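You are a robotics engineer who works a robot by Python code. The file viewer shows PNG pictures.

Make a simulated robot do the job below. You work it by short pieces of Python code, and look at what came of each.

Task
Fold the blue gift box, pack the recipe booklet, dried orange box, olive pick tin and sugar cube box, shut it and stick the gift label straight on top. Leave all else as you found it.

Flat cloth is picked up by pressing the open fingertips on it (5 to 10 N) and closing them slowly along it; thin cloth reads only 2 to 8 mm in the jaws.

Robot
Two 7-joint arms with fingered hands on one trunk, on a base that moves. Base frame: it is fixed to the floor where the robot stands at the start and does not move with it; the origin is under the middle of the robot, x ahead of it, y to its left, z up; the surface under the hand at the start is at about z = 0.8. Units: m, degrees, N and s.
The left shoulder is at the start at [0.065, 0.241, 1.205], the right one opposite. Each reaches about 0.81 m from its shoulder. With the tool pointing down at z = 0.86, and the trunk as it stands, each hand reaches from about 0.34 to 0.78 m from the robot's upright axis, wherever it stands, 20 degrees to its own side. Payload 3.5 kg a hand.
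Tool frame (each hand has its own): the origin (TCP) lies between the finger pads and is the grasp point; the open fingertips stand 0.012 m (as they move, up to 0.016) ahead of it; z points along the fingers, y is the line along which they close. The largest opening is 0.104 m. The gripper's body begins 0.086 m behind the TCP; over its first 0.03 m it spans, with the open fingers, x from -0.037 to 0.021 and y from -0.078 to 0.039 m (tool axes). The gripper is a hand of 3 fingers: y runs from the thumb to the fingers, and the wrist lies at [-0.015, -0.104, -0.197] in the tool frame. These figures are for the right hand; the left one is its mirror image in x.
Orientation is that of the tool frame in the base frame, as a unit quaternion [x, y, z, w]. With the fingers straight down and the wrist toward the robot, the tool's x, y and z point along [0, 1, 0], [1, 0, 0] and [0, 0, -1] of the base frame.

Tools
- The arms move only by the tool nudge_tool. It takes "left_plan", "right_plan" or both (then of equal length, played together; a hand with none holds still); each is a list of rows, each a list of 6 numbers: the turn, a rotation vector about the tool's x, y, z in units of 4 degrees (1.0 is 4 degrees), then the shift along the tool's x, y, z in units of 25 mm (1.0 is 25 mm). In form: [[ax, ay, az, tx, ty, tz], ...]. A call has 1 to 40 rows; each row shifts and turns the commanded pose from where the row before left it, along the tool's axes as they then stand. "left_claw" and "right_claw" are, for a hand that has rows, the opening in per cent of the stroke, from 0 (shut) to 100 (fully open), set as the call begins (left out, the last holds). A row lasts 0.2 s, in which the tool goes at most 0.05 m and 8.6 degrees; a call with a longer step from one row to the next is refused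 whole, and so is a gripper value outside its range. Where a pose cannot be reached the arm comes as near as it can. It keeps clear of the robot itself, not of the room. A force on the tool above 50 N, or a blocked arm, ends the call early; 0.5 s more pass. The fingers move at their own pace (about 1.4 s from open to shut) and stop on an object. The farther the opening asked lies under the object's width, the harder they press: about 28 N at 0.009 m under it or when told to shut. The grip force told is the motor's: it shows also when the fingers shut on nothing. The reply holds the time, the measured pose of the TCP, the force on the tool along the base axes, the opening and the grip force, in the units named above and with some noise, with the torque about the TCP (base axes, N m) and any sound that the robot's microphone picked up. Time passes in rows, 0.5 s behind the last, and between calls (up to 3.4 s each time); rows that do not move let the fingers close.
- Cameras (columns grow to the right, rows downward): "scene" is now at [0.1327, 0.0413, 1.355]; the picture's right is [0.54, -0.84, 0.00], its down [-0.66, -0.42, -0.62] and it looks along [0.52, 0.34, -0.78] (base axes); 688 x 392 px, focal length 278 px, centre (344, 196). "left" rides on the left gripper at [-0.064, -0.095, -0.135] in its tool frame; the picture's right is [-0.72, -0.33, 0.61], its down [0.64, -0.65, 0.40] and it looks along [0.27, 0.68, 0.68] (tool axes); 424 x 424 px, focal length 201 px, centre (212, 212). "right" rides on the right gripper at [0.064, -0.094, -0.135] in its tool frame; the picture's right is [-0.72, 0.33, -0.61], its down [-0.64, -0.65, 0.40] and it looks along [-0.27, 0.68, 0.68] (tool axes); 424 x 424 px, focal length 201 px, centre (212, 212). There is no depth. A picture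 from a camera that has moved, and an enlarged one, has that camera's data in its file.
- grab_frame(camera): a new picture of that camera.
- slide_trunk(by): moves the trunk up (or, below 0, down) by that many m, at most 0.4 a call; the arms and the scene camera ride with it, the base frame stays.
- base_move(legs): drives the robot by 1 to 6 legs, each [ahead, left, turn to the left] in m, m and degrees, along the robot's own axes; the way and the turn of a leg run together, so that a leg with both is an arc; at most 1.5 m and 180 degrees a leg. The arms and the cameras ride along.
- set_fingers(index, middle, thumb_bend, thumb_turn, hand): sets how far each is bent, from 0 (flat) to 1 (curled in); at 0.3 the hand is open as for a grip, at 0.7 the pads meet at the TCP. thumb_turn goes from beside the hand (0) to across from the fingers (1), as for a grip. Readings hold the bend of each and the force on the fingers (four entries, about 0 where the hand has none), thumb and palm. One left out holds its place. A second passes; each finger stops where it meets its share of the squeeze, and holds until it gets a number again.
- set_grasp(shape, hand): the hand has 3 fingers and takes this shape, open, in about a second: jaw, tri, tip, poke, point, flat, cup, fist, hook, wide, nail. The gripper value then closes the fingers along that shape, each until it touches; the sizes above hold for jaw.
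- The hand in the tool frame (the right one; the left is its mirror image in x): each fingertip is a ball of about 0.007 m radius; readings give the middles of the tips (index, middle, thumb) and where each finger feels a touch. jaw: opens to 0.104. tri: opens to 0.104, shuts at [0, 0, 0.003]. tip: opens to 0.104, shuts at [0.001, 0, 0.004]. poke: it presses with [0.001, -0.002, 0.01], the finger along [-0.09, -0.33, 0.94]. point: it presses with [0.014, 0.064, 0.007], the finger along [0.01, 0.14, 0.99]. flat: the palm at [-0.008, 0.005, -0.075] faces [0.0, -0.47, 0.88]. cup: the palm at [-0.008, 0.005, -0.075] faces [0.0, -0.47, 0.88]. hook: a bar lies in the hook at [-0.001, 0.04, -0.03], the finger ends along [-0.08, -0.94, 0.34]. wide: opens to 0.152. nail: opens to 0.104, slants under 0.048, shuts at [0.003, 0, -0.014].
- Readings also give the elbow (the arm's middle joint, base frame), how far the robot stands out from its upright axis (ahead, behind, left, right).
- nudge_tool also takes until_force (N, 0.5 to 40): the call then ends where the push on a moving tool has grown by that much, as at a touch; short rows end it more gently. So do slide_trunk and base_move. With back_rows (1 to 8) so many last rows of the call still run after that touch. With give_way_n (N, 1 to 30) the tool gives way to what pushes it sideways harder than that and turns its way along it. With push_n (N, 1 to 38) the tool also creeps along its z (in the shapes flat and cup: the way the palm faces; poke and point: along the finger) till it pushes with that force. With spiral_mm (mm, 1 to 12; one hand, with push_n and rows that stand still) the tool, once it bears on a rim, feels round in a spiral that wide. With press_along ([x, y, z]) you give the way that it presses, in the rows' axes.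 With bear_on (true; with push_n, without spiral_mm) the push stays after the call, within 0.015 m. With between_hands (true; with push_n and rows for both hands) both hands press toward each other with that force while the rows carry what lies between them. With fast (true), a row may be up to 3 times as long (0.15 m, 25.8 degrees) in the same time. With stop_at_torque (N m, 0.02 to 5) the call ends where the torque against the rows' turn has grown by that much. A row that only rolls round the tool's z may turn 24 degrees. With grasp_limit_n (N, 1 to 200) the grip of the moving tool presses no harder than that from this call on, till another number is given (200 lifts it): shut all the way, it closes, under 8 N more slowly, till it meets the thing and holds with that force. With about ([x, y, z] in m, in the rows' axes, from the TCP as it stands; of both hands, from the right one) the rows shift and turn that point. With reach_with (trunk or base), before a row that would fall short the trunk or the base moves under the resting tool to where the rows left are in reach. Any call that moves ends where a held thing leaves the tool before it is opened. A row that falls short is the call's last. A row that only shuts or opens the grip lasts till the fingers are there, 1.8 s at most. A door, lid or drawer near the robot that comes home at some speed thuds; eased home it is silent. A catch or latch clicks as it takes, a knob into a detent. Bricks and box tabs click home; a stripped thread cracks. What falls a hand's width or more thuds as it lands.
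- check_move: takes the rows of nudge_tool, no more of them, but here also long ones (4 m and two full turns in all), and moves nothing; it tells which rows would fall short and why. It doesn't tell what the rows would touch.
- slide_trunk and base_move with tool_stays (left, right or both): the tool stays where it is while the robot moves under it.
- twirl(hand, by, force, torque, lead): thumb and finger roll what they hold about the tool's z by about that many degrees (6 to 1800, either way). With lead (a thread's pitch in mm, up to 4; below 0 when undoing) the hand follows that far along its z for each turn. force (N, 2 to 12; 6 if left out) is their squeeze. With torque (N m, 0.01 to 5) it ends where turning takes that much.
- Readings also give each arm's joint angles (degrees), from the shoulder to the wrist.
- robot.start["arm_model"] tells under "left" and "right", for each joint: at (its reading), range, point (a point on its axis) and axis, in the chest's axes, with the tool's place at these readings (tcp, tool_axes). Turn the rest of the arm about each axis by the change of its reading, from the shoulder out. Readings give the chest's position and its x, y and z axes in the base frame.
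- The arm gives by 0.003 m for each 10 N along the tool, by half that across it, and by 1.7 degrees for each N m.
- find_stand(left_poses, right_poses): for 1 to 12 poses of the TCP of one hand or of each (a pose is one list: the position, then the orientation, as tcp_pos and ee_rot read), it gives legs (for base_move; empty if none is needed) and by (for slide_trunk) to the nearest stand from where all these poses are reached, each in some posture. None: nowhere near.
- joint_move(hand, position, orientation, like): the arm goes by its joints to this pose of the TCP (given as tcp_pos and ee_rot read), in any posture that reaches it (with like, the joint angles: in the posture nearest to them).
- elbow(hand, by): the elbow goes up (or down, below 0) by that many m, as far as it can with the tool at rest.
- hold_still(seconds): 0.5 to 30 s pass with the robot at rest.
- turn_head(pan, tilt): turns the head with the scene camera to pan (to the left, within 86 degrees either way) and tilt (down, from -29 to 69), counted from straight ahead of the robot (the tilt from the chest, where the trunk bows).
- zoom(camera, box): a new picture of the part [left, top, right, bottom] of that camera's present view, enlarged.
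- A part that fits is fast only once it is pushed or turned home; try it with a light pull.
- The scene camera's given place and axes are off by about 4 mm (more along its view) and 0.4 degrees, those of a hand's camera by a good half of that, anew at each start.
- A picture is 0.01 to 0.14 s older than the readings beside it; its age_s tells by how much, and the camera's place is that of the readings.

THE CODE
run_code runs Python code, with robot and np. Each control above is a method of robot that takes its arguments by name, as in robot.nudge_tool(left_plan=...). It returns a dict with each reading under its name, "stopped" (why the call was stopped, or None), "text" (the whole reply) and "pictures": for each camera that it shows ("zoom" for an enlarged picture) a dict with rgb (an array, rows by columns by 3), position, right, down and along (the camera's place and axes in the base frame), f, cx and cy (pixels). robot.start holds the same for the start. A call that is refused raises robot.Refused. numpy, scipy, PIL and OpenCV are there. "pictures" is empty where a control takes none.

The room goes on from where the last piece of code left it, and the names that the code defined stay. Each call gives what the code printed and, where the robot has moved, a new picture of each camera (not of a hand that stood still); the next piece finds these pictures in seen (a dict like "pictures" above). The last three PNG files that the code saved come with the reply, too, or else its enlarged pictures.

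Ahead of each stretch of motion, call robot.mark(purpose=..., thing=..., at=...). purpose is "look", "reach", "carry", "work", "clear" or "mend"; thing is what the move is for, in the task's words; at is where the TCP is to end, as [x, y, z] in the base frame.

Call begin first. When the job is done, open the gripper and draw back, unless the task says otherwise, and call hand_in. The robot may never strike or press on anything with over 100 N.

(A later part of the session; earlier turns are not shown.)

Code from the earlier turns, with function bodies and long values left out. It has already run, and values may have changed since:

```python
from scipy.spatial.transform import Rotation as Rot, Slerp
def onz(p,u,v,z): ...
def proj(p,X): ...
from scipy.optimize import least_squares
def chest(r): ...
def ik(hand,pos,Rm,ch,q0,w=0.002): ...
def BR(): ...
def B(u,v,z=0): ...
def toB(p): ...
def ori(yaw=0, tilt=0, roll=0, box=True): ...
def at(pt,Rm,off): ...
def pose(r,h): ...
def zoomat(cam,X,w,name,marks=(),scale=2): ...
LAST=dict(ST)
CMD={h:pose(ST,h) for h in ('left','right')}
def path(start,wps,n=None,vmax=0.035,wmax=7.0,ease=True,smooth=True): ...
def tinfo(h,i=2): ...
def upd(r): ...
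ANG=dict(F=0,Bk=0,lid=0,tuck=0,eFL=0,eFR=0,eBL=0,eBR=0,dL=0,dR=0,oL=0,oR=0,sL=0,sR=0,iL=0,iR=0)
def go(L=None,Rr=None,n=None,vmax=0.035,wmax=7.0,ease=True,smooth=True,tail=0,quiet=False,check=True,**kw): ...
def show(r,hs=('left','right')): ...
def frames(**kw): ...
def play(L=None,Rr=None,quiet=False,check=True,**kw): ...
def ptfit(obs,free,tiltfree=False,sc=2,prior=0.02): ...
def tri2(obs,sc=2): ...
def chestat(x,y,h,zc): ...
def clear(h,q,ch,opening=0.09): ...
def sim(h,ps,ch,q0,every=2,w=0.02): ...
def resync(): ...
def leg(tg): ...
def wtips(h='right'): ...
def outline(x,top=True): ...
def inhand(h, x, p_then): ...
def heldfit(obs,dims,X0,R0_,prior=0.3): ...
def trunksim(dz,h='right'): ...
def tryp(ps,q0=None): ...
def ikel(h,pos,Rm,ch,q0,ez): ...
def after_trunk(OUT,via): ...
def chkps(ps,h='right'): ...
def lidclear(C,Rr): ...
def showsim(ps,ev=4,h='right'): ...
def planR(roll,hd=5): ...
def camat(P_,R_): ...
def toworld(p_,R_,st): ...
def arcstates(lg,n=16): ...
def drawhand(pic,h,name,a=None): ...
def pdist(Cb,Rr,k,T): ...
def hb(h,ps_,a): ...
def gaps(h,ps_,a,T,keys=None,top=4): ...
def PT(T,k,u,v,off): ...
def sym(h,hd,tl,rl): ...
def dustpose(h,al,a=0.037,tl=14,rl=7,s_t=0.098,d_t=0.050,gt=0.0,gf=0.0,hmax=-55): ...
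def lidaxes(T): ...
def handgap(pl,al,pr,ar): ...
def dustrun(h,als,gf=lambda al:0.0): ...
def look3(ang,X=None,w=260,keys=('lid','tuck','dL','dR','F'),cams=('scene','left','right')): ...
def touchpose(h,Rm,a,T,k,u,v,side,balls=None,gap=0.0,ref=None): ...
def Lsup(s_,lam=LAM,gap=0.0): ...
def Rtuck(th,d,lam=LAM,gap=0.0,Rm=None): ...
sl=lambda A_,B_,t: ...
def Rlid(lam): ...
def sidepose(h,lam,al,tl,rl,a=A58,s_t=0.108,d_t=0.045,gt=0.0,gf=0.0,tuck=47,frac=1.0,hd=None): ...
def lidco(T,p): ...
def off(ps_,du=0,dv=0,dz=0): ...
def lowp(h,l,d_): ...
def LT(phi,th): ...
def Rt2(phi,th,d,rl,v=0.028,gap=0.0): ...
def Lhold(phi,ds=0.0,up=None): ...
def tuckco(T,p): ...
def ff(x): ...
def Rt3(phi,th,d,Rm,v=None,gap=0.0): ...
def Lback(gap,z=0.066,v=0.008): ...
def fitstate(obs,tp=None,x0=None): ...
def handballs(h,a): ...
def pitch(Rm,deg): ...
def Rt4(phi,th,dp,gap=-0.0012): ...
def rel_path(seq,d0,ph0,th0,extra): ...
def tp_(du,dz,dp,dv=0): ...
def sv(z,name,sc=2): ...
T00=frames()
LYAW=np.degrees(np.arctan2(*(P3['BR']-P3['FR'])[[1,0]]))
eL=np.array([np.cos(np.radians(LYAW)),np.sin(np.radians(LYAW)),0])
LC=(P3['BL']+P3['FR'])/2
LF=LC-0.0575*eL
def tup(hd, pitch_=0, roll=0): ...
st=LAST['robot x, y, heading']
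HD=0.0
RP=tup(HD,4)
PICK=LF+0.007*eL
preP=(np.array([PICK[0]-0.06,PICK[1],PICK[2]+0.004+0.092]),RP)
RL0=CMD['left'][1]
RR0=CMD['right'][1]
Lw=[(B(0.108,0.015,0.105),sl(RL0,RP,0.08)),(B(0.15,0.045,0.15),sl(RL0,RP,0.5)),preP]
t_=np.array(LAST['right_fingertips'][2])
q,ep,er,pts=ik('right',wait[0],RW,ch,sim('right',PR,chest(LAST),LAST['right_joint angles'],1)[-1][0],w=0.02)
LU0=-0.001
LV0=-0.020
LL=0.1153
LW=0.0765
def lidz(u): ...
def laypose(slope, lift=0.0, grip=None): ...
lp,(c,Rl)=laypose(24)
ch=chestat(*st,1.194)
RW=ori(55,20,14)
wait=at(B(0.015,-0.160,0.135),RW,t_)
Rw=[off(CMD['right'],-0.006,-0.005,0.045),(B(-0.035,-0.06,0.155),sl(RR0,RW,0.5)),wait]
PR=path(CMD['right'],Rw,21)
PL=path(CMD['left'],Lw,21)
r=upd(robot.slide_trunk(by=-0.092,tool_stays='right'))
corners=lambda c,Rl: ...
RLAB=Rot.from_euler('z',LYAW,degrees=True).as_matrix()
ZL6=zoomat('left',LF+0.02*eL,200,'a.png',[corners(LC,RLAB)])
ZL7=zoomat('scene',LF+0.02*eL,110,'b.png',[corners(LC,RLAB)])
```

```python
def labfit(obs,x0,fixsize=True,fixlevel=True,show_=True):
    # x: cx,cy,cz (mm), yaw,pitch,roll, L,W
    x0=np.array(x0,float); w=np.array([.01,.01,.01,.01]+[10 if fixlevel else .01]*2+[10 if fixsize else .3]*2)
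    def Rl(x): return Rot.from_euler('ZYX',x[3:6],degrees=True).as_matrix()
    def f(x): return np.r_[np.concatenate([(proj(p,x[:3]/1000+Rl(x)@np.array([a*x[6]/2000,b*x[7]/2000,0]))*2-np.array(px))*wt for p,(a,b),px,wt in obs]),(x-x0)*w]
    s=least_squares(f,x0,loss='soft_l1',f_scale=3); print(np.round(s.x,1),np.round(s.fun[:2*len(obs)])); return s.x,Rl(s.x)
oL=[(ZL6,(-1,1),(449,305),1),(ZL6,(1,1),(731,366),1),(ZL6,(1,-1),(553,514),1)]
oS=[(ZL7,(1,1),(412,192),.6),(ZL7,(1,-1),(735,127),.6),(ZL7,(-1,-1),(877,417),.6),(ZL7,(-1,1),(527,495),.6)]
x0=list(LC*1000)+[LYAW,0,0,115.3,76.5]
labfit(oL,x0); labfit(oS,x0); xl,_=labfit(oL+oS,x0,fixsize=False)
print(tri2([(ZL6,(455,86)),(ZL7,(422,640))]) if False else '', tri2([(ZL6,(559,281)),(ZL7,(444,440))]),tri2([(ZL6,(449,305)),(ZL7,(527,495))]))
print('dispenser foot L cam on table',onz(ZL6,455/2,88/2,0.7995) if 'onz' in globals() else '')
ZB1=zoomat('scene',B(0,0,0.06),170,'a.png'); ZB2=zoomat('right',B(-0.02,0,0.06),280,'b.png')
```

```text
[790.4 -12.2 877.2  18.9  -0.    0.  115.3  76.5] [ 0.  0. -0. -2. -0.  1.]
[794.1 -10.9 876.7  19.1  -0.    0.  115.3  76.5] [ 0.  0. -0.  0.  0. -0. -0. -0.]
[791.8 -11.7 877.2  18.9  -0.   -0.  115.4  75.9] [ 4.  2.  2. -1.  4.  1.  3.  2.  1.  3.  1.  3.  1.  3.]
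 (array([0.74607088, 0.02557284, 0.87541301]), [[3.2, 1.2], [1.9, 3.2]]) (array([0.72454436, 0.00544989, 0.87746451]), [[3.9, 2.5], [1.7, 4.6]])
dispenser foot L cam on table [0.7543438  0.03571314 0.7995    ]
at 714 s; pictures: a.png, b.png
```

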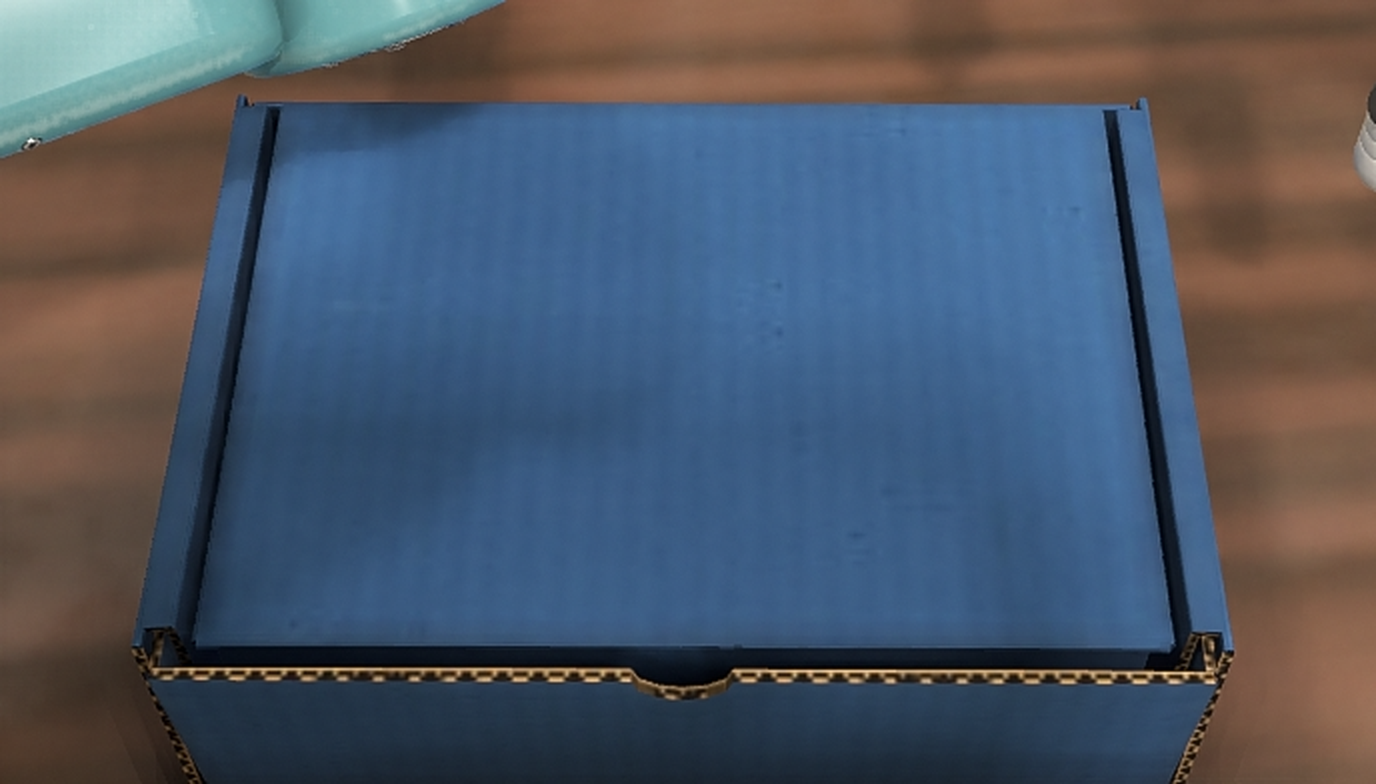

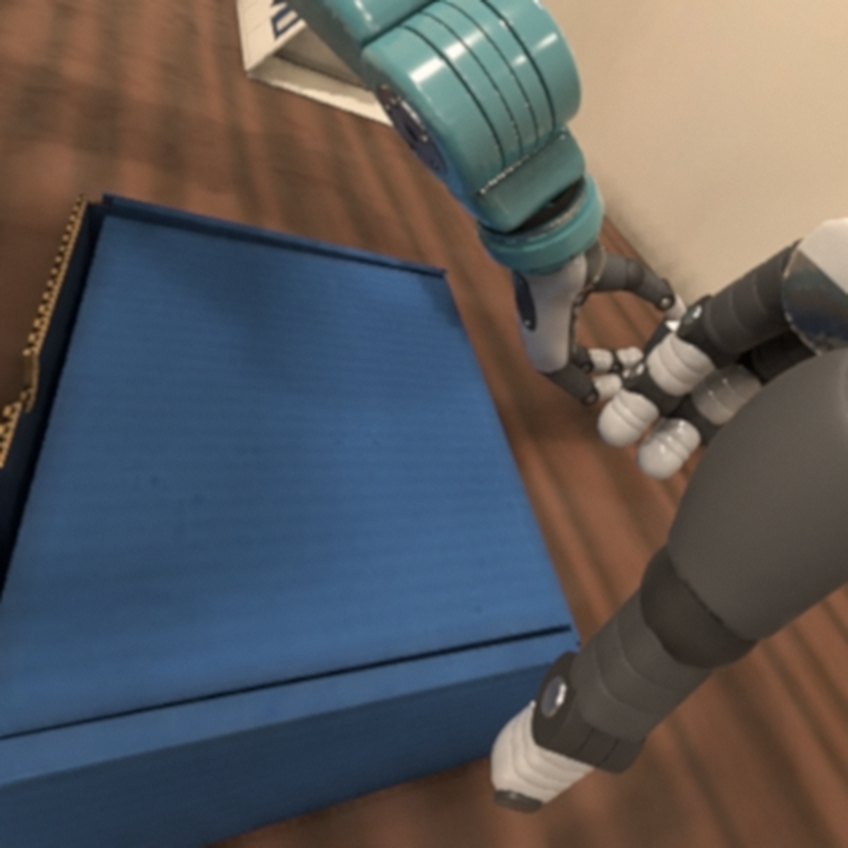

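```python
LYAW=19.0; eL=np.array([np.cos(np.radians(LYAW)),np.sin(np.radians(LYAW)),0]); RLAB=Rot.from_euler('z',LYAW,degrees=True).as_matrix()
LC=np.array([0.7918,-0.0119,0.8767]); LF=LC-LL/2*eL; PICK=LF+0.0075*eL+[0,-0.001,0.0005]
robot.mark(purpose='reach',thing='gift label',at=[float(x) for x in PICK])
r=go([(PICK+[-0.010,-0.002,0],RP)],None,n=6,left_claw=24); tinfo('left'); print(LAST['left_fingertips'])
ZL9=zoomat('left',LF+0.03*eL,200,'a.png',[corners(LC,RLAB)]); ZL10=zoomat('scene',LF+0.02*eL,110,'b.png',[corners(LC,RLAB)]); ZL11=zoomat('right',LF,70,'c.png',[corners(LC,RLAB)])
```

```text
t 715.8 stopped: 
  left B [270.2  87.8  76.7] err [-1.3  0.5 -0.5] 0.1deg F(B) [ 0.31 -0.69  0.9 ] w 0.0262 g 0.0 ff [0.0, 0.1, 0.1, 0.1, 0.1, 0.1] q [70, 9, -80, 56, 19, -52, -112]
left tips [[273.2, 94.1, 56.1], [271.4, 77.0, 58.2], [274.4, 87.5, 97.7]] touch None
[[-0.0062, 0.0203, 0.0046], [0.0109, 0.0184, 0.0023], [0.0004, -0.0212, 0.0027]]
at 716 s; pictures: scene, left, a.png, b.png, c.png
```

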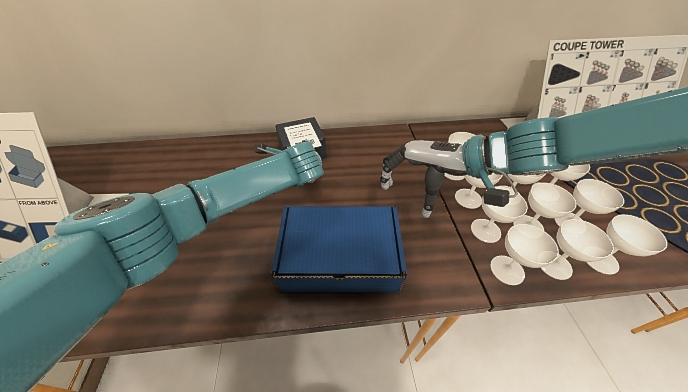

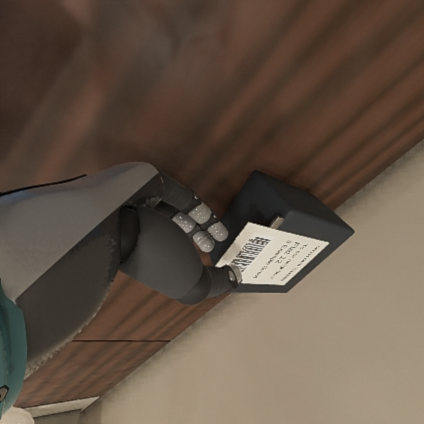

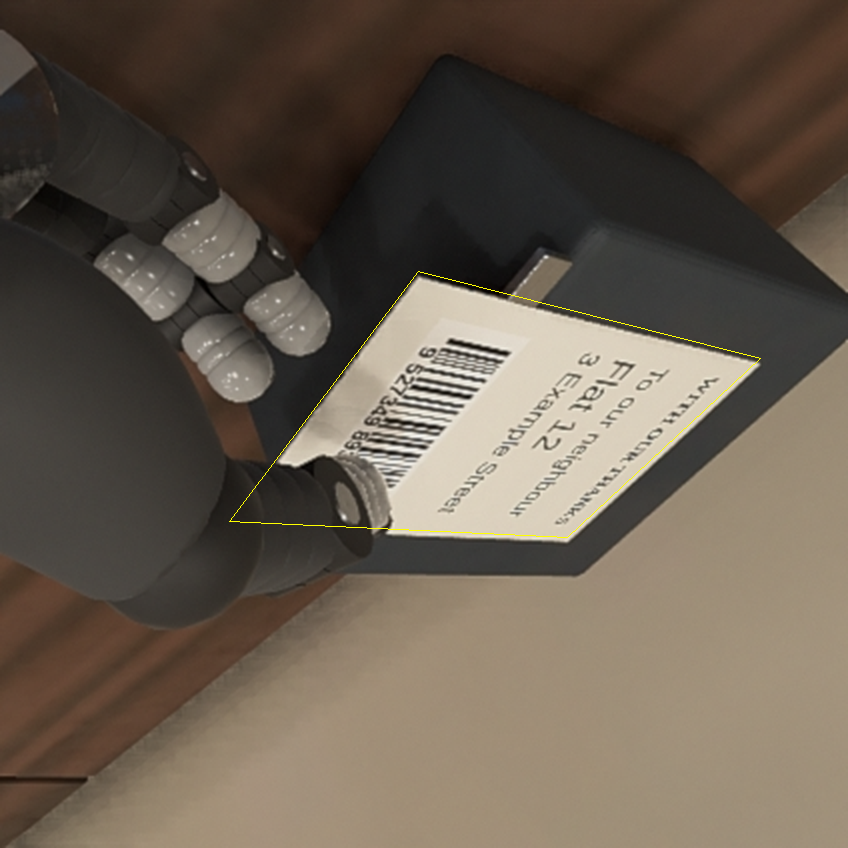

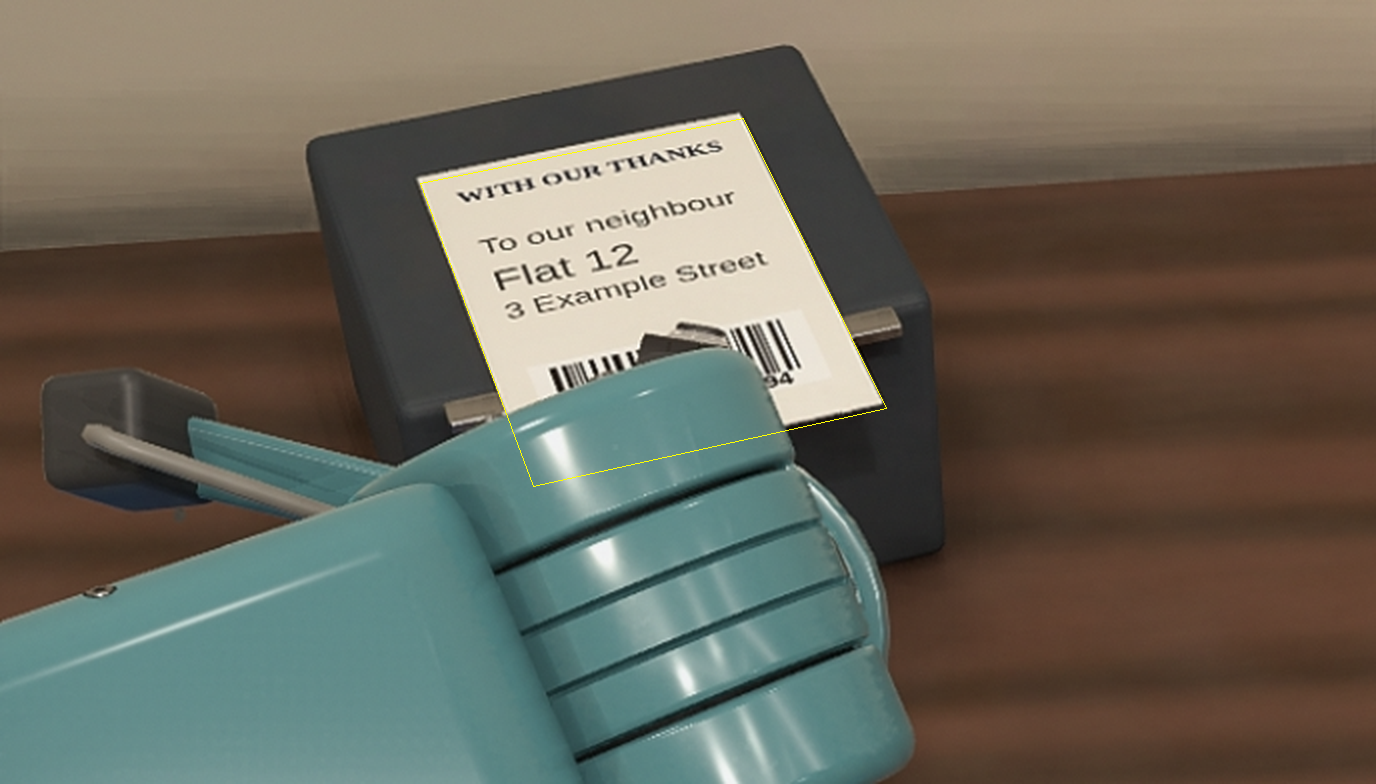

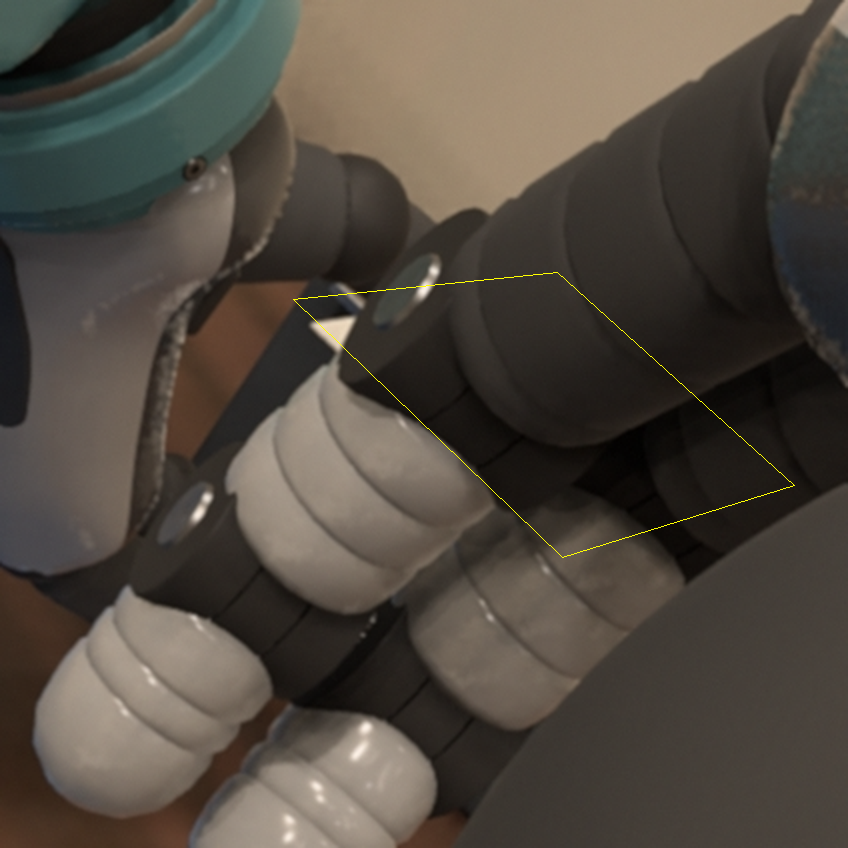

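```python
oL2=[(ZL9,(-1,1),(418,276),1),(ZL9,(1,1),(758,363),1),(ZL9,(1,-1),(568,542),1)]
xa,_=labfit(oL2,x0); xb,_=labfit(oL+oL2,x0,fixsize=False)
LC=xa[:3]/1000*0.7+LC*0.3; LF=LC-LL/2*eL; PICK=LF+0.008*eL+[0.001,-0.001,0.0005]; print(np.round(PICK,4))
r=go([(PICK,RP)],None,n=3,ease=False)
robot.mark(purpose='reach',thing='gift label (pinch)',at=[float(x) for x in PICK])
r=upd(robot.nudge_tool(left_plan=[[0.]*6]*3,left_claw=0,grasp_limit_n=10)); show(r,['left']); tinfo('left'); print(LAST['left_fingertips'],LAST.get('left_touch'))
ZL12=zoomat('left',LF+0.03*eL,200,'a.png',[corners(LC,RLAB)]); ZL13=zoomat('scene',LF+0.02*eL,110,'b.png',[corners(LC,RLAB)])
```

```text
[ 7.926e+02 -1.270e+01  8.770e+02  1.890e+01 -0.000e+00 -1.000e-01
  1.153e+02  7.650e+01] [ 0.  1.  1. -0. -1. -1.]
[799.2 -14.1 873.3  18.7  -0.   -0.  120.   78.8] [ 0.  1. -1. -0.  0.  1.  0. -0.  1.  0. -1. -2.]
[ 0.7464 -0.0296  0.8774]
t 716.8 stopped: 
  left B [283.9  88.6  77. ] err [ 0.5 -0.5 -0.4] 0.3deg F(B) [-0.19 -0.3   0.  ] w 0.0262 g 0.0 ff [0.0, 0.0, 0.0, 0.0, 0.1, 0.1] q [71, 6, -80, 50, 21, -49, -114]
t 718.6 stopped: 
  left B [283.4  89.9  77.2] err [-0.5  1.3  0.2] 0.2deg Fmean(B) [-0.06  0.03  0.01] w 0.0 g 9.9 ff [8.6, 2.6, 0.0, 0.1, 11.7, 0.0] q [71, 6, -80, 50, 21, -49, -114]
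left tips [[287.7, 95.3, 74.8], [285.8, 79.2, 73.8], [287.2, 89.5, 84.8]] touch [[287.7, 95.1, 78.8], [286.3, 79.0, 79.0], [287.9, 90.7, 80.0]]
[[-0.0053, 0.0021, 0.0045], [0.0108, 0.0032, 0.0024], [0.0005, -0.0079, 0.0032]] [[-0.0051, -0.0019, 0.0042], [0.011, -0.002, 0.0026], [-0.0007, -0.0031, 0.0043]]
at 719 s; pictures: scene, left, a.png, b.png
```

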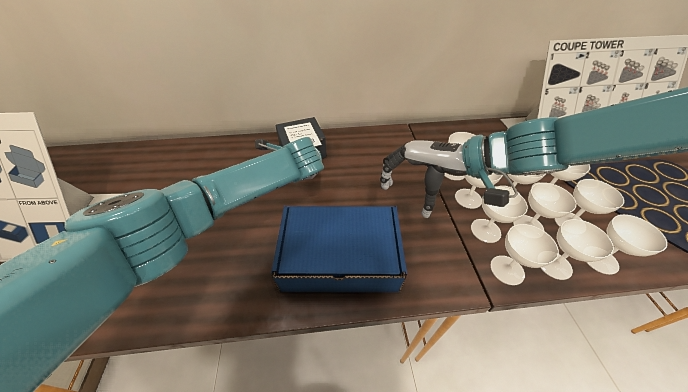

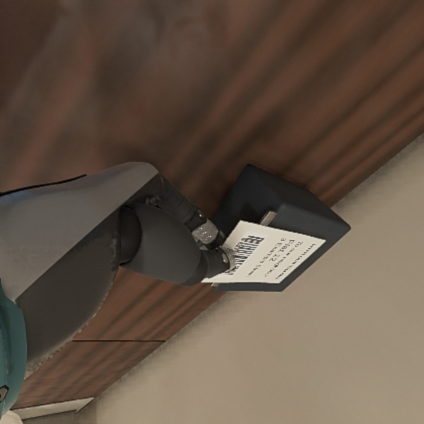

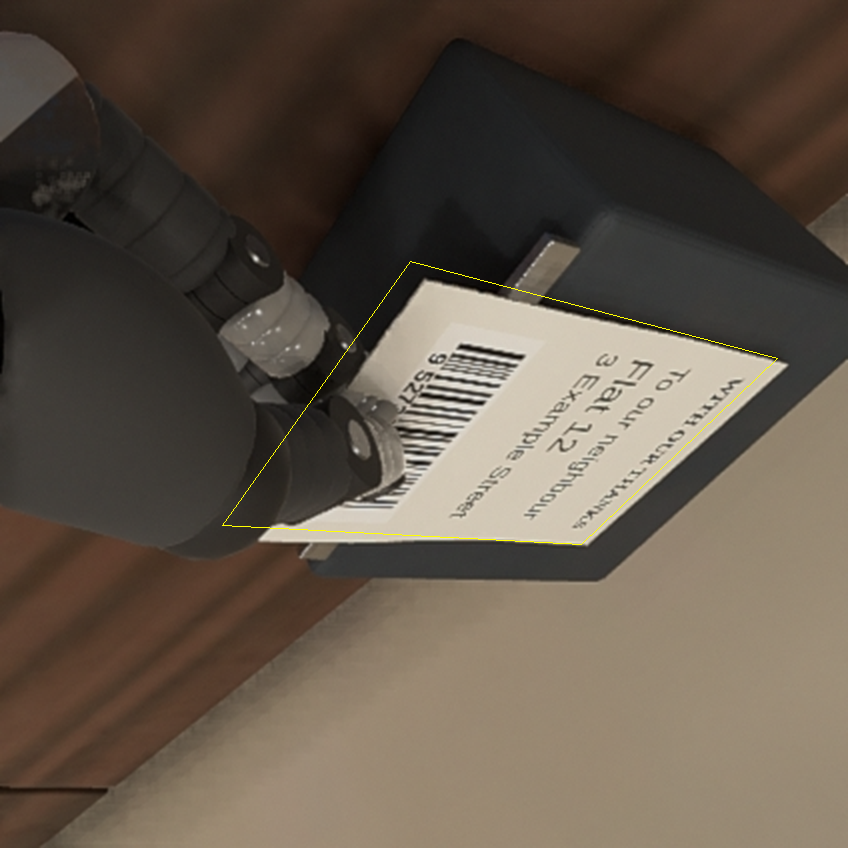

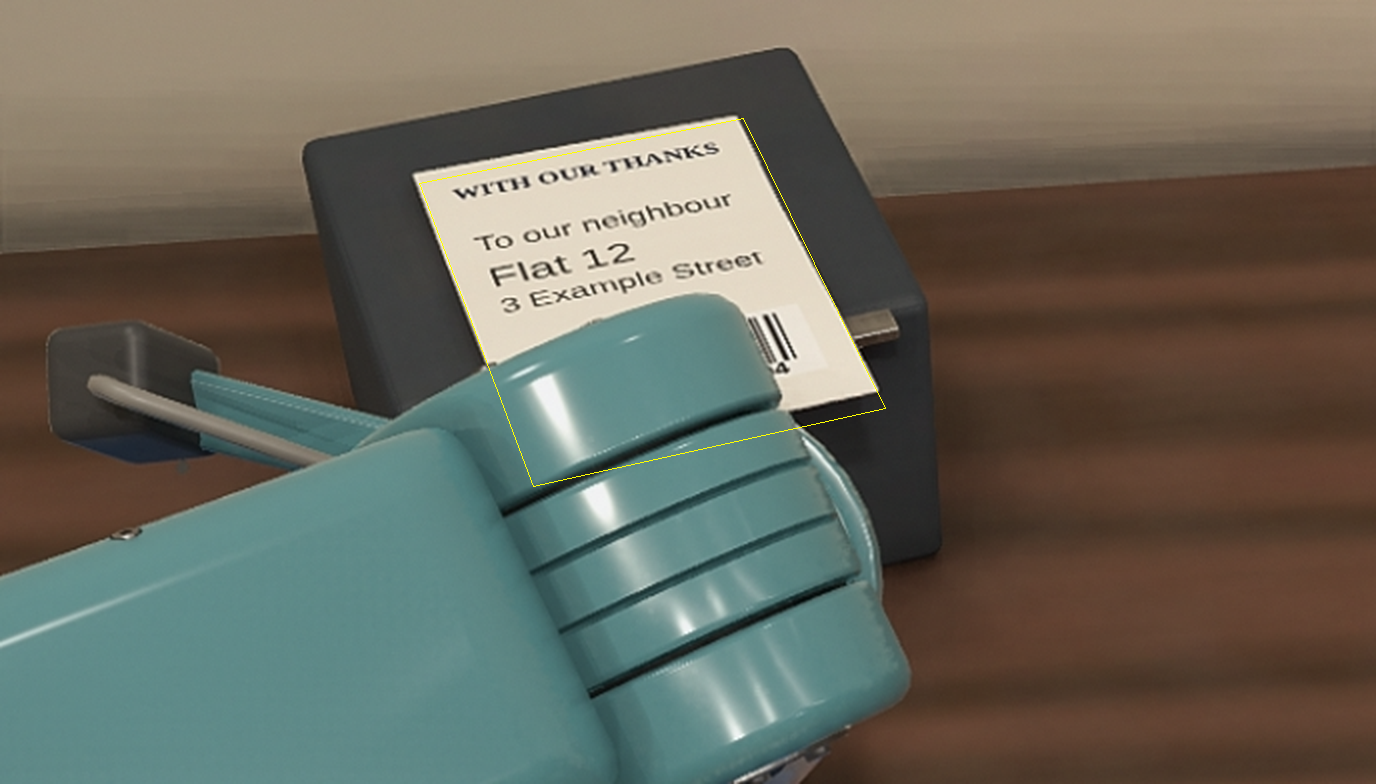

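```python
lp,(c,Rl)=laypose(20)
robot.mark(purpose='carry',thing='gift label',at=[float(x) for x in lp[0]])
p0=CMD['left'][0]
r=go([(p0+[0,0,0.012]-0.003*eL,RP),(p0+[0,0,0.045]-0.025*eL,RP)],None,n=8,until_force=5); tinfo('left'); print(LAST['left_fingertips'],LAST.get('left_touch'))
dl=pose(LAST,'left')[0]-p0
ZL12=zoomat('left',LF+0.03*eL+dl,260,'a.png',[corners(LC+dl,RLAB)]); ZL13=zoomat('scene',LF+0.02*eL+dl,110,'b.png',[corners(LC+dl,RLAB)]); zoomat('right',LF+0.02*eL+dl,130,'c.png',[corners(LC+dl,RLAB)]);
```

```text
t 721.3 stopped: 
  left B [260.8  81.6 121.4] err [ 0.3  1.6 -0.6] 0.4deg F(B) [ 0.28  0.91 -1.3 ] w 0.0 g 9.9 ff [8.8, 3.3, 0.1, 0.1, 11.9, 0.0] q [73, 12, -79, 67, 21, -60, -112]
left tips [[264.7, 88.2, 118.9], [265.0, 71.1, 118.1], [264.5, 81.2, 129.1]] touch [[265.7, 86.8, 124.4], [265.3, 69.7, 122.9], [265.0, 81.7, 124.2]]
[[-0.0065, 0.0022, 0.0042], [0.0106, 0.003, 0.0042], [0.0005, -0.0079, 0.0032]] [[-0.005, -0.0033, 0.0048], [0.012, -0.0018, 0.0041], [0.0, -0.0031, 0.004]]
at 721 s; pictures: scene, left, a.png, b.png, c.png
```

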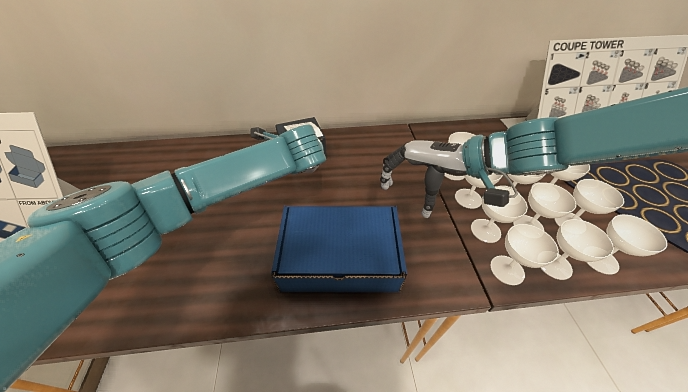

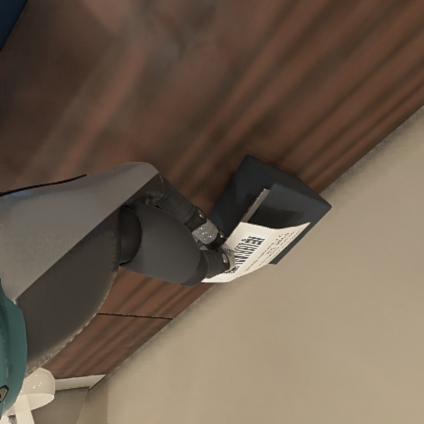

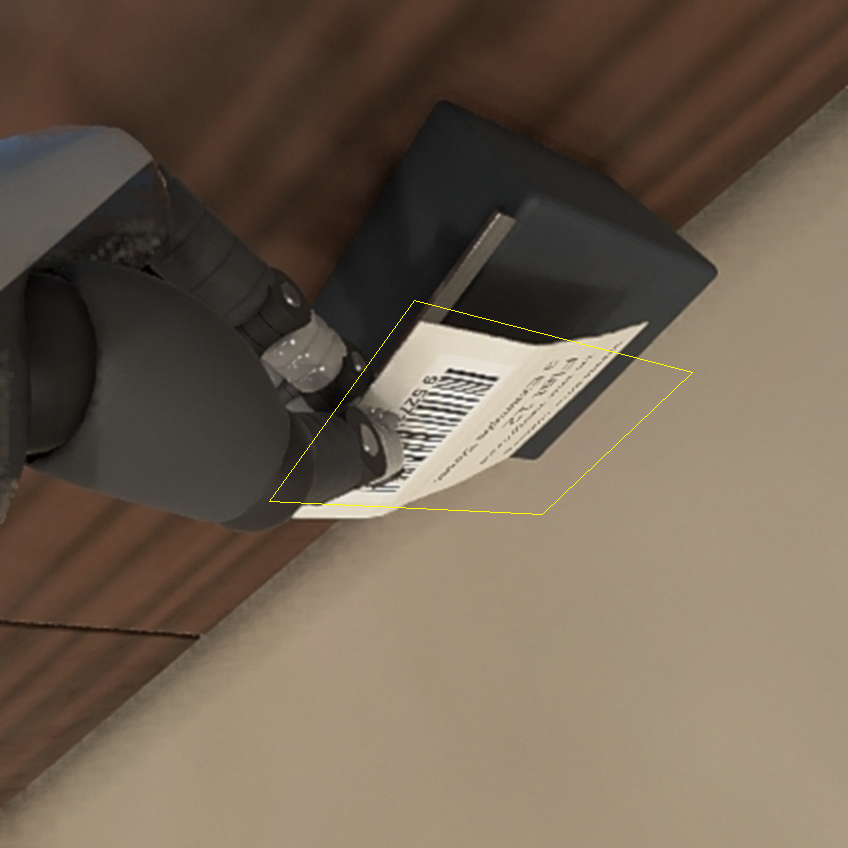

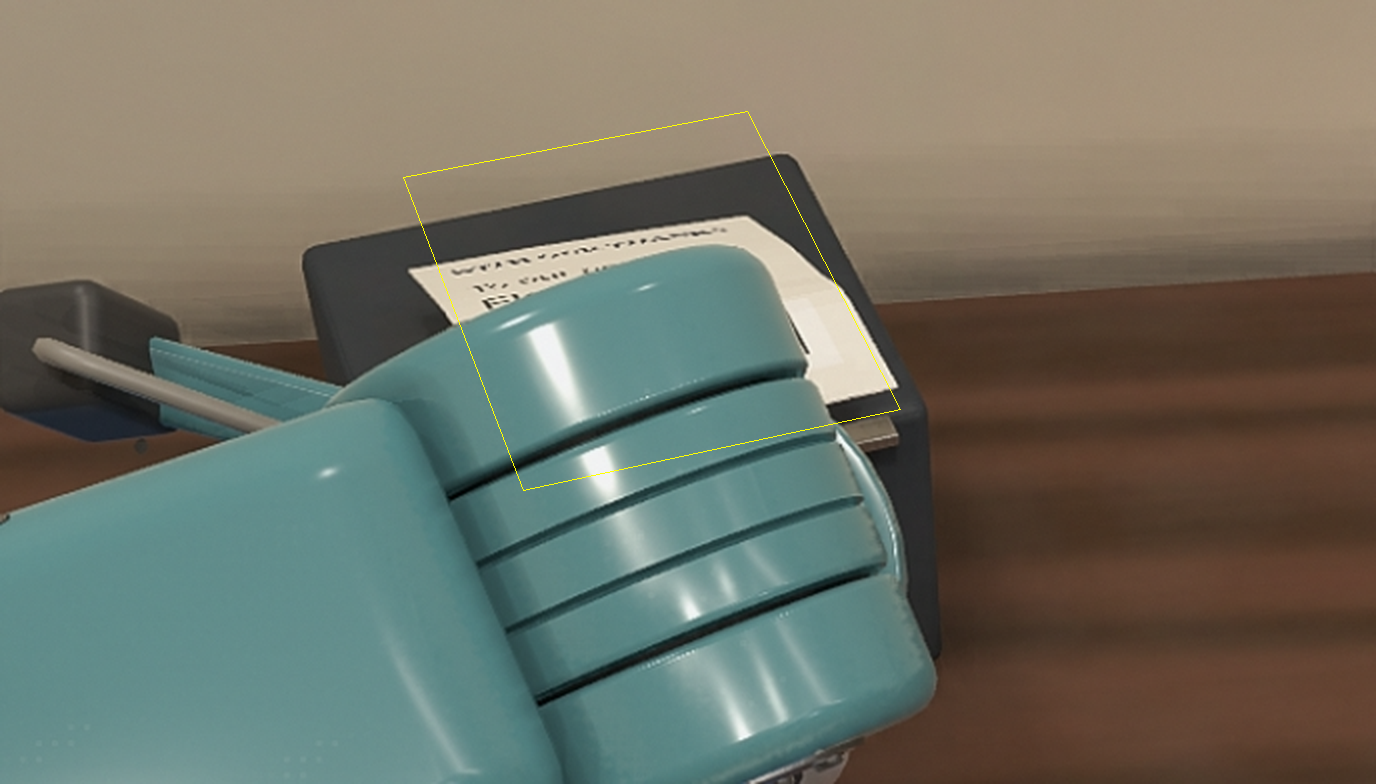

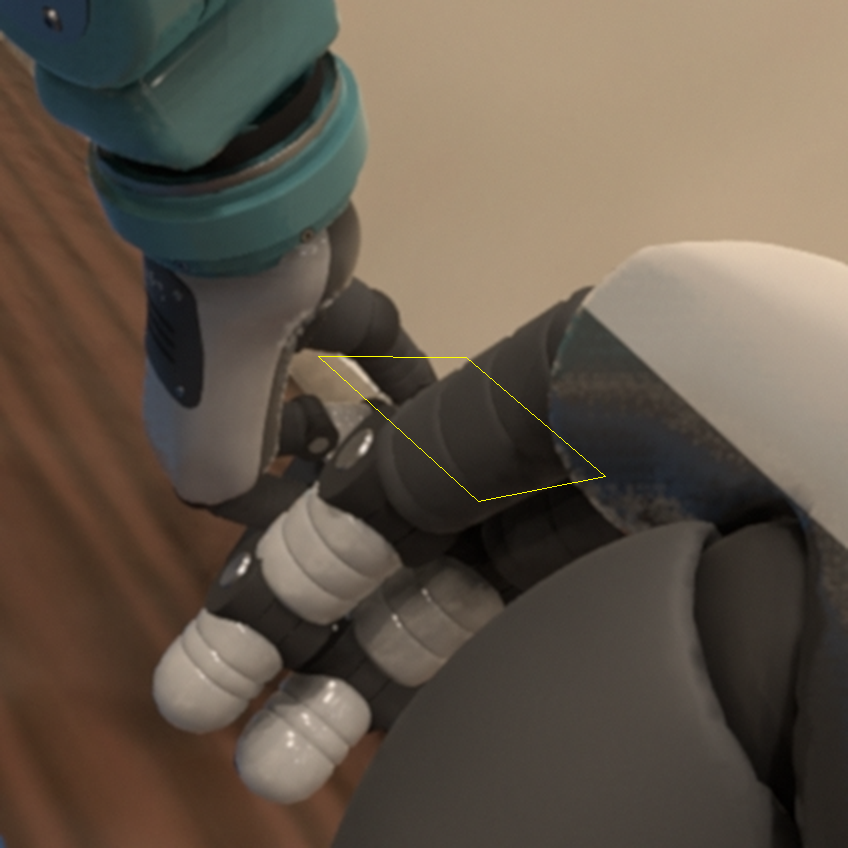

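```python
def labpts(x,n=3):
    # x: near-edge centre (mm), yaw, pitch0 (down +), roll, bends..., returns pts[k][side]
    Rm=Rot.from_euler('ZYX',x[3:6],degrees=True).as_matrix(); p=np.array(x[:3])/1000; out=[]; 
    for k in range(n+1):
        out.append({1:p+Rm[:,1]*LW/2,-1:p-Rm[:,1]*LW/2,0:p.copy()})
        if k<n:
            if k>0: Rm=Rm@Rot.from_euler('y',x[5+k],degrees=True).as_matrix()
            p=p+Rm[:,0]*LL/n
    return out
def labline(x): 
    P=labpts(x); return [np.array([P[k][1] for k in range(4)]+[P[k][-1] for k in(3,2,1,0)]+[P[0][1]])]+[np.array([P[k][1],P[k][-1]]) for k in(1,2)]
def labfit3(obs,x0,pw=None):
    x0=np.array(x0,float); pw=np.array(pw if pw is not None else [.05]*3+[.05,.1,.1,.05,.05])
    def f(x):
        P=labpts(x); return np.r_[np.concatenate([(proj(p,P[k][s])*2-np.array(px))*w for p,k,s,px,w in obs]),(x-x0)*pw]
    s=least_squares(f,x0,loss='soft_l1',f_scale=3); print(np.round(s.x,1),np.round(s.fun[:2*len(obs)])); return s.x
ob=[(ZL12,0,1,(422,322),1),(ZL12,1,1,(529,345),.5),(ZL12,3,1,(648,322),1),(ZL12,0,-1,(292,518),1),(ZL12,1,-1,(377,517),.5),(ZL13,3,1,(409,268),.6),(ZL13,3,-1,(748,216),.6),(ZL13,1,-1,(841,288),.4),(ZL13,0,-1,(898,386),.6)]
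xl=labfit3(ob,list((LF+dl)*1000)+[19,0,0,15,5]); P=labpts(xl); print([np.round(P[k][0]*1000,1) for k in range(4)])
pl=pose(LAST,'left'); print('near edge in tool',np.round(pl[1].T@(P[0][0]-pl[0])*1000,1))
zoomat('left',LF+0.03*eL+dl,260,'a.png',labline(xl)); zoomat('scene',LF+0.02*eL+dl,110,'b.png',labline(xl));
```

```text
[715.7 -38.4 926.7  20.6   2.6   1.9   6.9  19.1] [  1.   1.   5.  -1.   0.  -1. -14.  -1.   4.  -2.   1.   3.  -0.  -4.
   0.   0.   2.  -0.]
[array([715.7, -38.4, 926.7]), array([751.6, -24.9, 925. ]), array([787. , -11.4, 918.6]), array([818.4,   1. , 900.2])]
near edge in tool [ 1.7 -4.8 -8.2]
at 721 s; pictures: a.png, b.png
```

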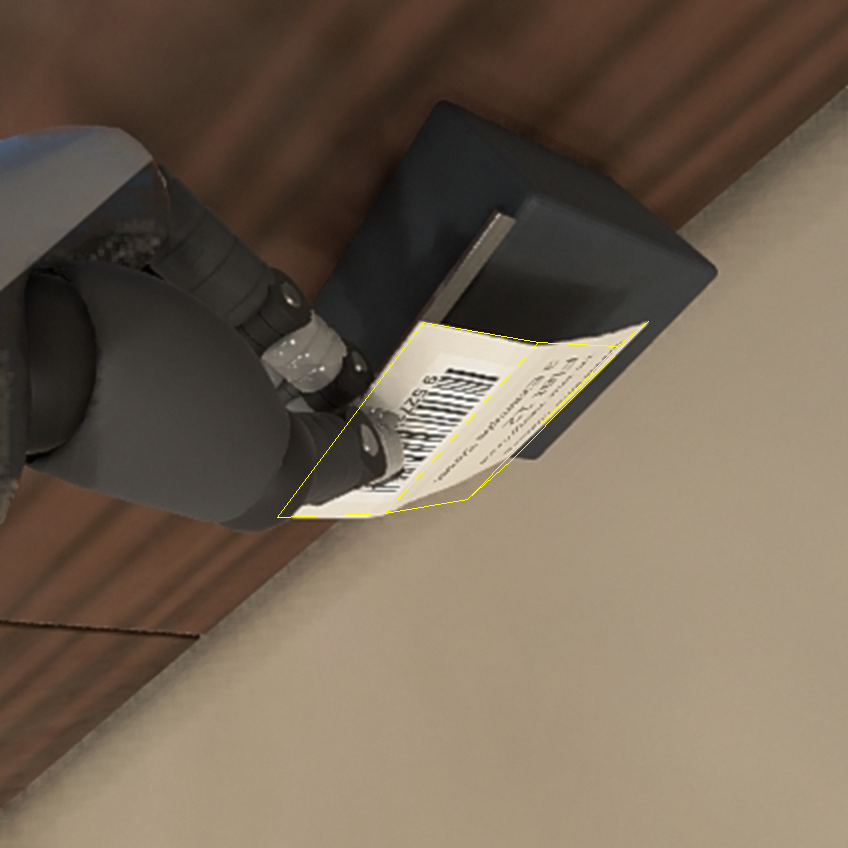

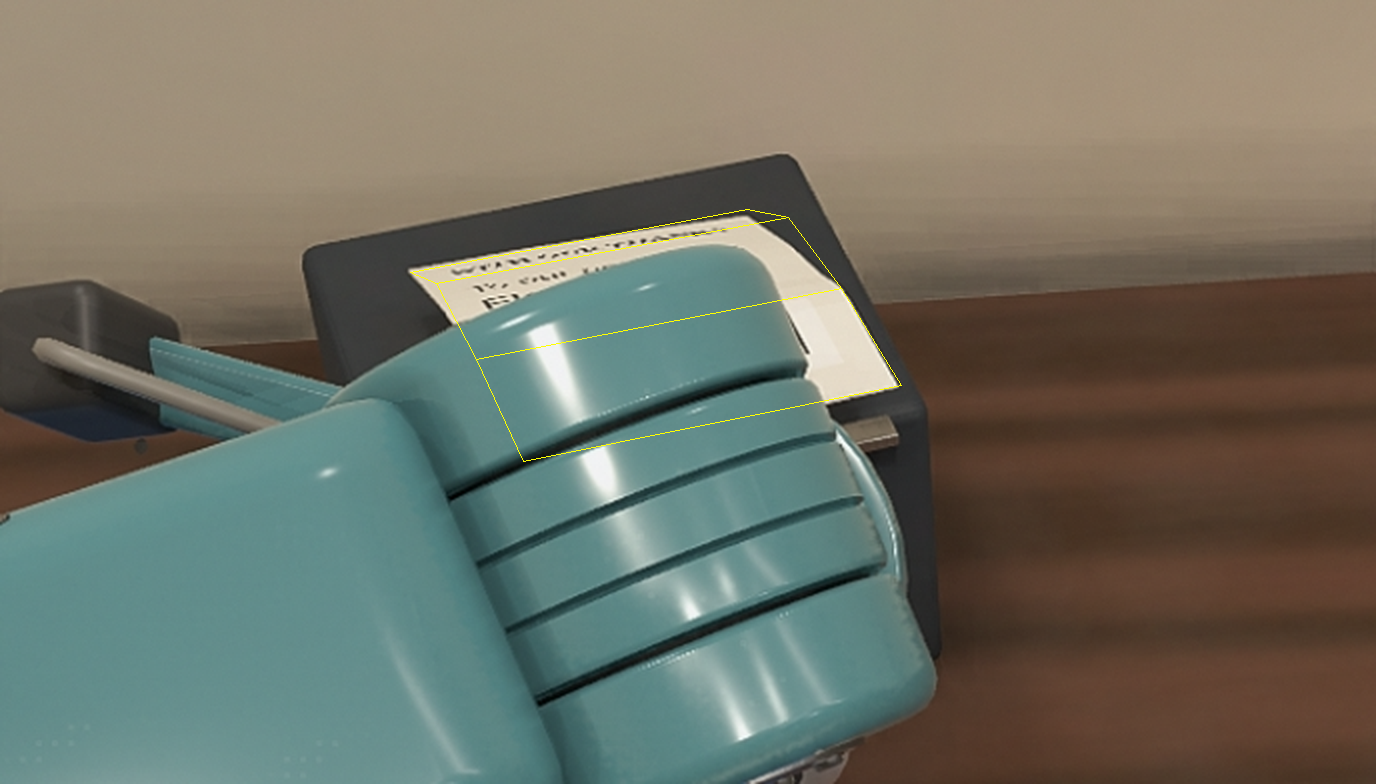

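```python
obs=[(ZB1,'lid',.156,.1083,0.0015,(279,106)),(ZB1,'lid',.156,-.1083,0.0015,(1105,108)),(ZB1,'lid',.3085,.1083,0.0015,(195,644)),(ZB1,'lid',.3085,-.1083,0.0015,(1174,648)),(ZB1,'F',-.156,.1164,0,(152,673)),(ZB1,'F',-.156,-.1164,0,(1214,678))]
ptfit(obs,['x','y','yaw','Bk','lid','F'],prior=0.5); T00=frames(); print('phi',180-ANG['Bk']-ANG['lid'],'hinge',np.round(toB(PT(T00,'lid',.156,0,0)),4),'front',np.round(toB(PT(T00,'lid',.3085,0,0)),4))
for px in((279,106),(1105,108),(195,644),(1174,648)): print(np.round(toB(onz(ZB1,px[0]/2,px[1]/2,0.882 if px[1]<300 else 0.8772))*1000,1))
pl=pose(LAST,'left'); Rn=Rot.from_euler('ZYX',xl[3:6],degrees=True).as_matrix(); Rn=Rot.from_euler('ZYX',[20,1,0.5],degrees=True).as_matrix()
GR=Rn.T@pl[1]   # hand attitude in the near strip's frame
farN=np.array([0.110,0,-0.0265]); nearT=pl[1].T@(P[0][0]-pl[0])
def hoverpose(slope,lift,du=0,dv=0,dyaw=0):
    Rl=BR()@Rot.from_euler('ZY',[dyaw,slope],degrees=True).as_matrix(); Rh=Rl@GR
    far=B(LU0+LL/2+du,LV0+dv,lidz(LU0+LL/2)+lift); near=far-Rl@farN
    return (near-Rh@nearT,Rh)
hv=hoverpose(16,0.020); print(np.round(toB(hv[0]),4))
RL0=CMD['left'][1]
Lw=[(np.array([0.675,-0.045,0.958]),sl(RL0,hv[1],0.1)),(np.array([0.54,-0.085,0.975]),sl(RL0,hv[1],0.55)),off(hv,0.025,0.004,0.008),hv]
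PL=path(CMD['left'],Lw,16)
_,CR,rR=hb('right',CMD['right'],0)
locs=np.array([pl[1].T@(P[k][s]-pl[0]) for k in range(4) for s in(1,-1)])
for i,a_ in enumerate(PL):
    Lb=np.array([toB(a_[0]+a_[1]@l) for l in locs])
    print(i,np.round(a_[0],3),gaps('left',a_,0.006,T00,top=1),round(handgap(a_,0.006,CMD['right'],0)*1000),'label-R',round((np.linalg.norm(Lb[:,None]-CR[None],axis=2)-rR).min()*1000),'far',np.round(Lb[6:].mean(0),3))
print(chkps(PL+[hoverpose(16,-0.012)],'left')); showsim(PL,4,'left')
```

```text
{'x': 461.5, 'y': -113.4, 'yaw': -1.1, 'Bk': 92.8, 'lid': 88.0, 'F': 84.8} res [4, -2, -2, -1, -4, 1, 2, 1, -4, 0, 4, -1]
phi -0.7599180287725886 hinge [0.0742 0.     0.0804] front [-0.0783  0.      0.0784]
[ 73.5 109.3  82. ]
[  73.7 -108.9   82. ]
[-76.8 108.1  77.2]
[ -76.8 -108.4   77.2]
[-0.0354 -0.0211  0.15  ]
0 [ 0.716 -0.039  0.93 ] [(np.float64(77.8), 'Bk', 'p00', 'out')] 101 label-R 217 far [0.347 0.118 0.107]
1 [ 0.701 -0.041  0.943] [(np.float64(71.4), 'Bk', 'p00', 'out')] 108 label-R 200 far [0.332 0.115 0.12 ]
2 [ 0.682 -0.044  0.955] [(np.float64(66.2), 'lid', 'p01', 'out')] 115 label-R 182 far [0.314 0.11  0.131]
3 [ 0.663 -0.047  0.961] [(np.float64(60.7), 'lid', 'p01', 'out')] 117 label-R 164 far [0.295 0.104 0.135]
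4 [ 0.642 -0.052  0.965] [(np.float64(58.5), 'lid', 'm4', 'out')] 120 label-R 145 far [0.274 0.096 0.138]
5 [ 0.62  -0.058  0.969] [(np.float64(55.2), 'lid', 'm3', 'out')] 116 label-R 127 far [0.253 0.087 0.14 ]
6 [ 0.598 -0.065  0.972] [(np.float64(48.1), 'lid', 'm2', 'out')] 115 label-R 109 far [0.231 0.077 0.141]
7 [ 0.575 -0.072  0.974] [(np.float64(47.6), 'lid', 'm2', 'out')] 110 label-R 95 far [0.209 0.067 0.141]
8 [ 0.554 -0.08   0.975] [(np.float64(49.8), 'lid', 'm2', 'out')] 99 label-R 81 far [0.187 0.056 0.14 ]
9 [ 0.533 -0.088  0.975] [(np.float64(51.0), 'lid', 'm2', 'out')] 88 label-R 68 far [0.166 0.045 0.138]
10 [ 0.513 -0.099  0.973] [(np.float64(50.3), 'lid', 'm2', 'out')] 77 label-R 59 far [0.146 0.03  0.133]
11 [ 0.493 -0.111  0.969] [(np.float64(47.9), 'lid', 'm2', 'out')] 68 label-R 49 far [0.127 0.013 0.127]
12 [ 0.474 -0.122  0.964] [(np.float64(44.4), 'lid', 'm2', 'out')] 66 label-R 38 far [ 0.106 -0.002  0.12 ]
13 [ 0.453 -0.13   0.959] [(np.float64(40.6), 'lid', 'm2', 'out')] 75 label-R 33 far [ 0.085 -0.013  0.112]
14 [ 0.435 -0.133  0.953] [(np.float64(35.7), 'lid', 'm2', 'out')] 87 label-R 37 far [ 0.067 -0.017  0.106]
15 [ 0.426 -0.134  0.95 ] [(np.float64(32.0), 'F', 'm2', 'in')] 94 label-R 44 far [ 0.058 -0.018  0.103]
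every row is in reach
    [ 0.72 -0.04  0.93] [  74   13  -79   70   22  -62 -112] [0.35 0.16 1.08] [ 0.53 -0.05  1.05] 0 72 hand
    [ 0.64 -0.05  0.97] [  77   22  -81   95   27  -75 -107] [0.35 0.21 1.09] [ 0.46 -0.05  1.09] 0 63 hand
    [ 0.55 -0.08  0.97] [  80   25  -86  114   33  -83 -100] [0.35 0.22 1.11] [ 0.38 -0.06  1.12] 0 53 fing
    [ 0.47 -0.12  0.96] [ 84  21 -92 124  39 -84 -92] [0.36 0.2  1.12] [ 0.32 -0.08  1.12] 0 46 fing
    [ 0.43 -0.13  0.95] [ 85  18 -98 129  38 -86 -84] [0.36 0.19 1.13] [ 0.28 -0.08  1.11] 0 32 fing
worst (np.float64(0.032), 'fing', 15)
at 721 s; pictures: scene
```

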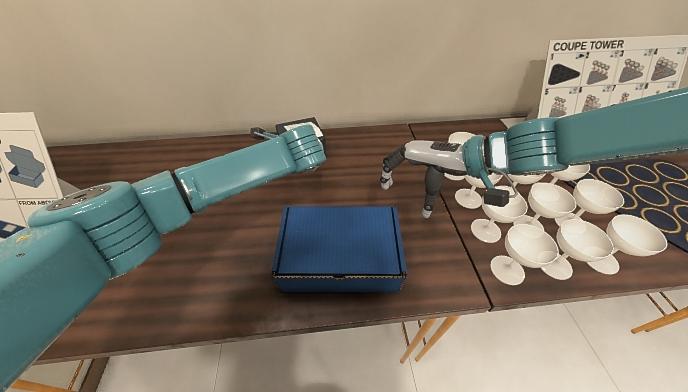

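```python
LU0=-0.0015
hv=hoverpose(16,0.022); Lw[-2:]=[off(hv,0.025,0.004,0.009),hv]; PL=path(CMD['left'],Lw,18)
r=play(PL,None); tinfo('left'); print(LAST['left_fingertips'])
def labpred():
    p2=pose(LAST,'left'); tr=lambda X: p2[0]+(np.asarray(X)-pl[0])@pl[1]@p2[1].T
    return [tr(l) for l in labline(xl)]
tgt=np.array([B(LU0+a*LL/2,LV0+b*LW/2,lidz(LU0+a*LL/2)) for a,b in((1,1),(1,-1),(-1,-1),(-1,1),(1,1))])
X=B(0.0,-0.02,0.11)
ZH1=zoomat('left',X,330,'a.png',labpred()[:1]); ZH2=zoomat('scene',X,190,'b.png',labpred()[:1]+[tgt]); ZH3=zoomat('right',X,300,'c.png',labpred()[:1]+[tgt])
```

```text
t 725.4 stopped: 
  left B [-36.5 -20.1 150.1] err [-0.6  1.  -1.9] 0.3deg F(B) [-0.01  0.5   0.4 ] w 0.0 g 9.6 ff [8.2, 4.1, 0.0, 0.0, 12.3, 0.1] q [67, 18, -83, 130, 30, -96, -98]
left tips [[-31.4, -15.4, 146.2], [-38.2, -31.4, 147.8], [-31.4, -21.8, 156.7]] touch [[-29.8, -16.1, 151.1], [-38.0, -32.6, 152.1], [-32.7, -21.5, 151.8]]
[[-0.0065, 0.0022, 0.0042], [0.011, 0.0025, 0.003], [0.0005, -0.0079, 0.0032]]
at 725 s; pictures: scene, left, a.png, b.png, c.png
```

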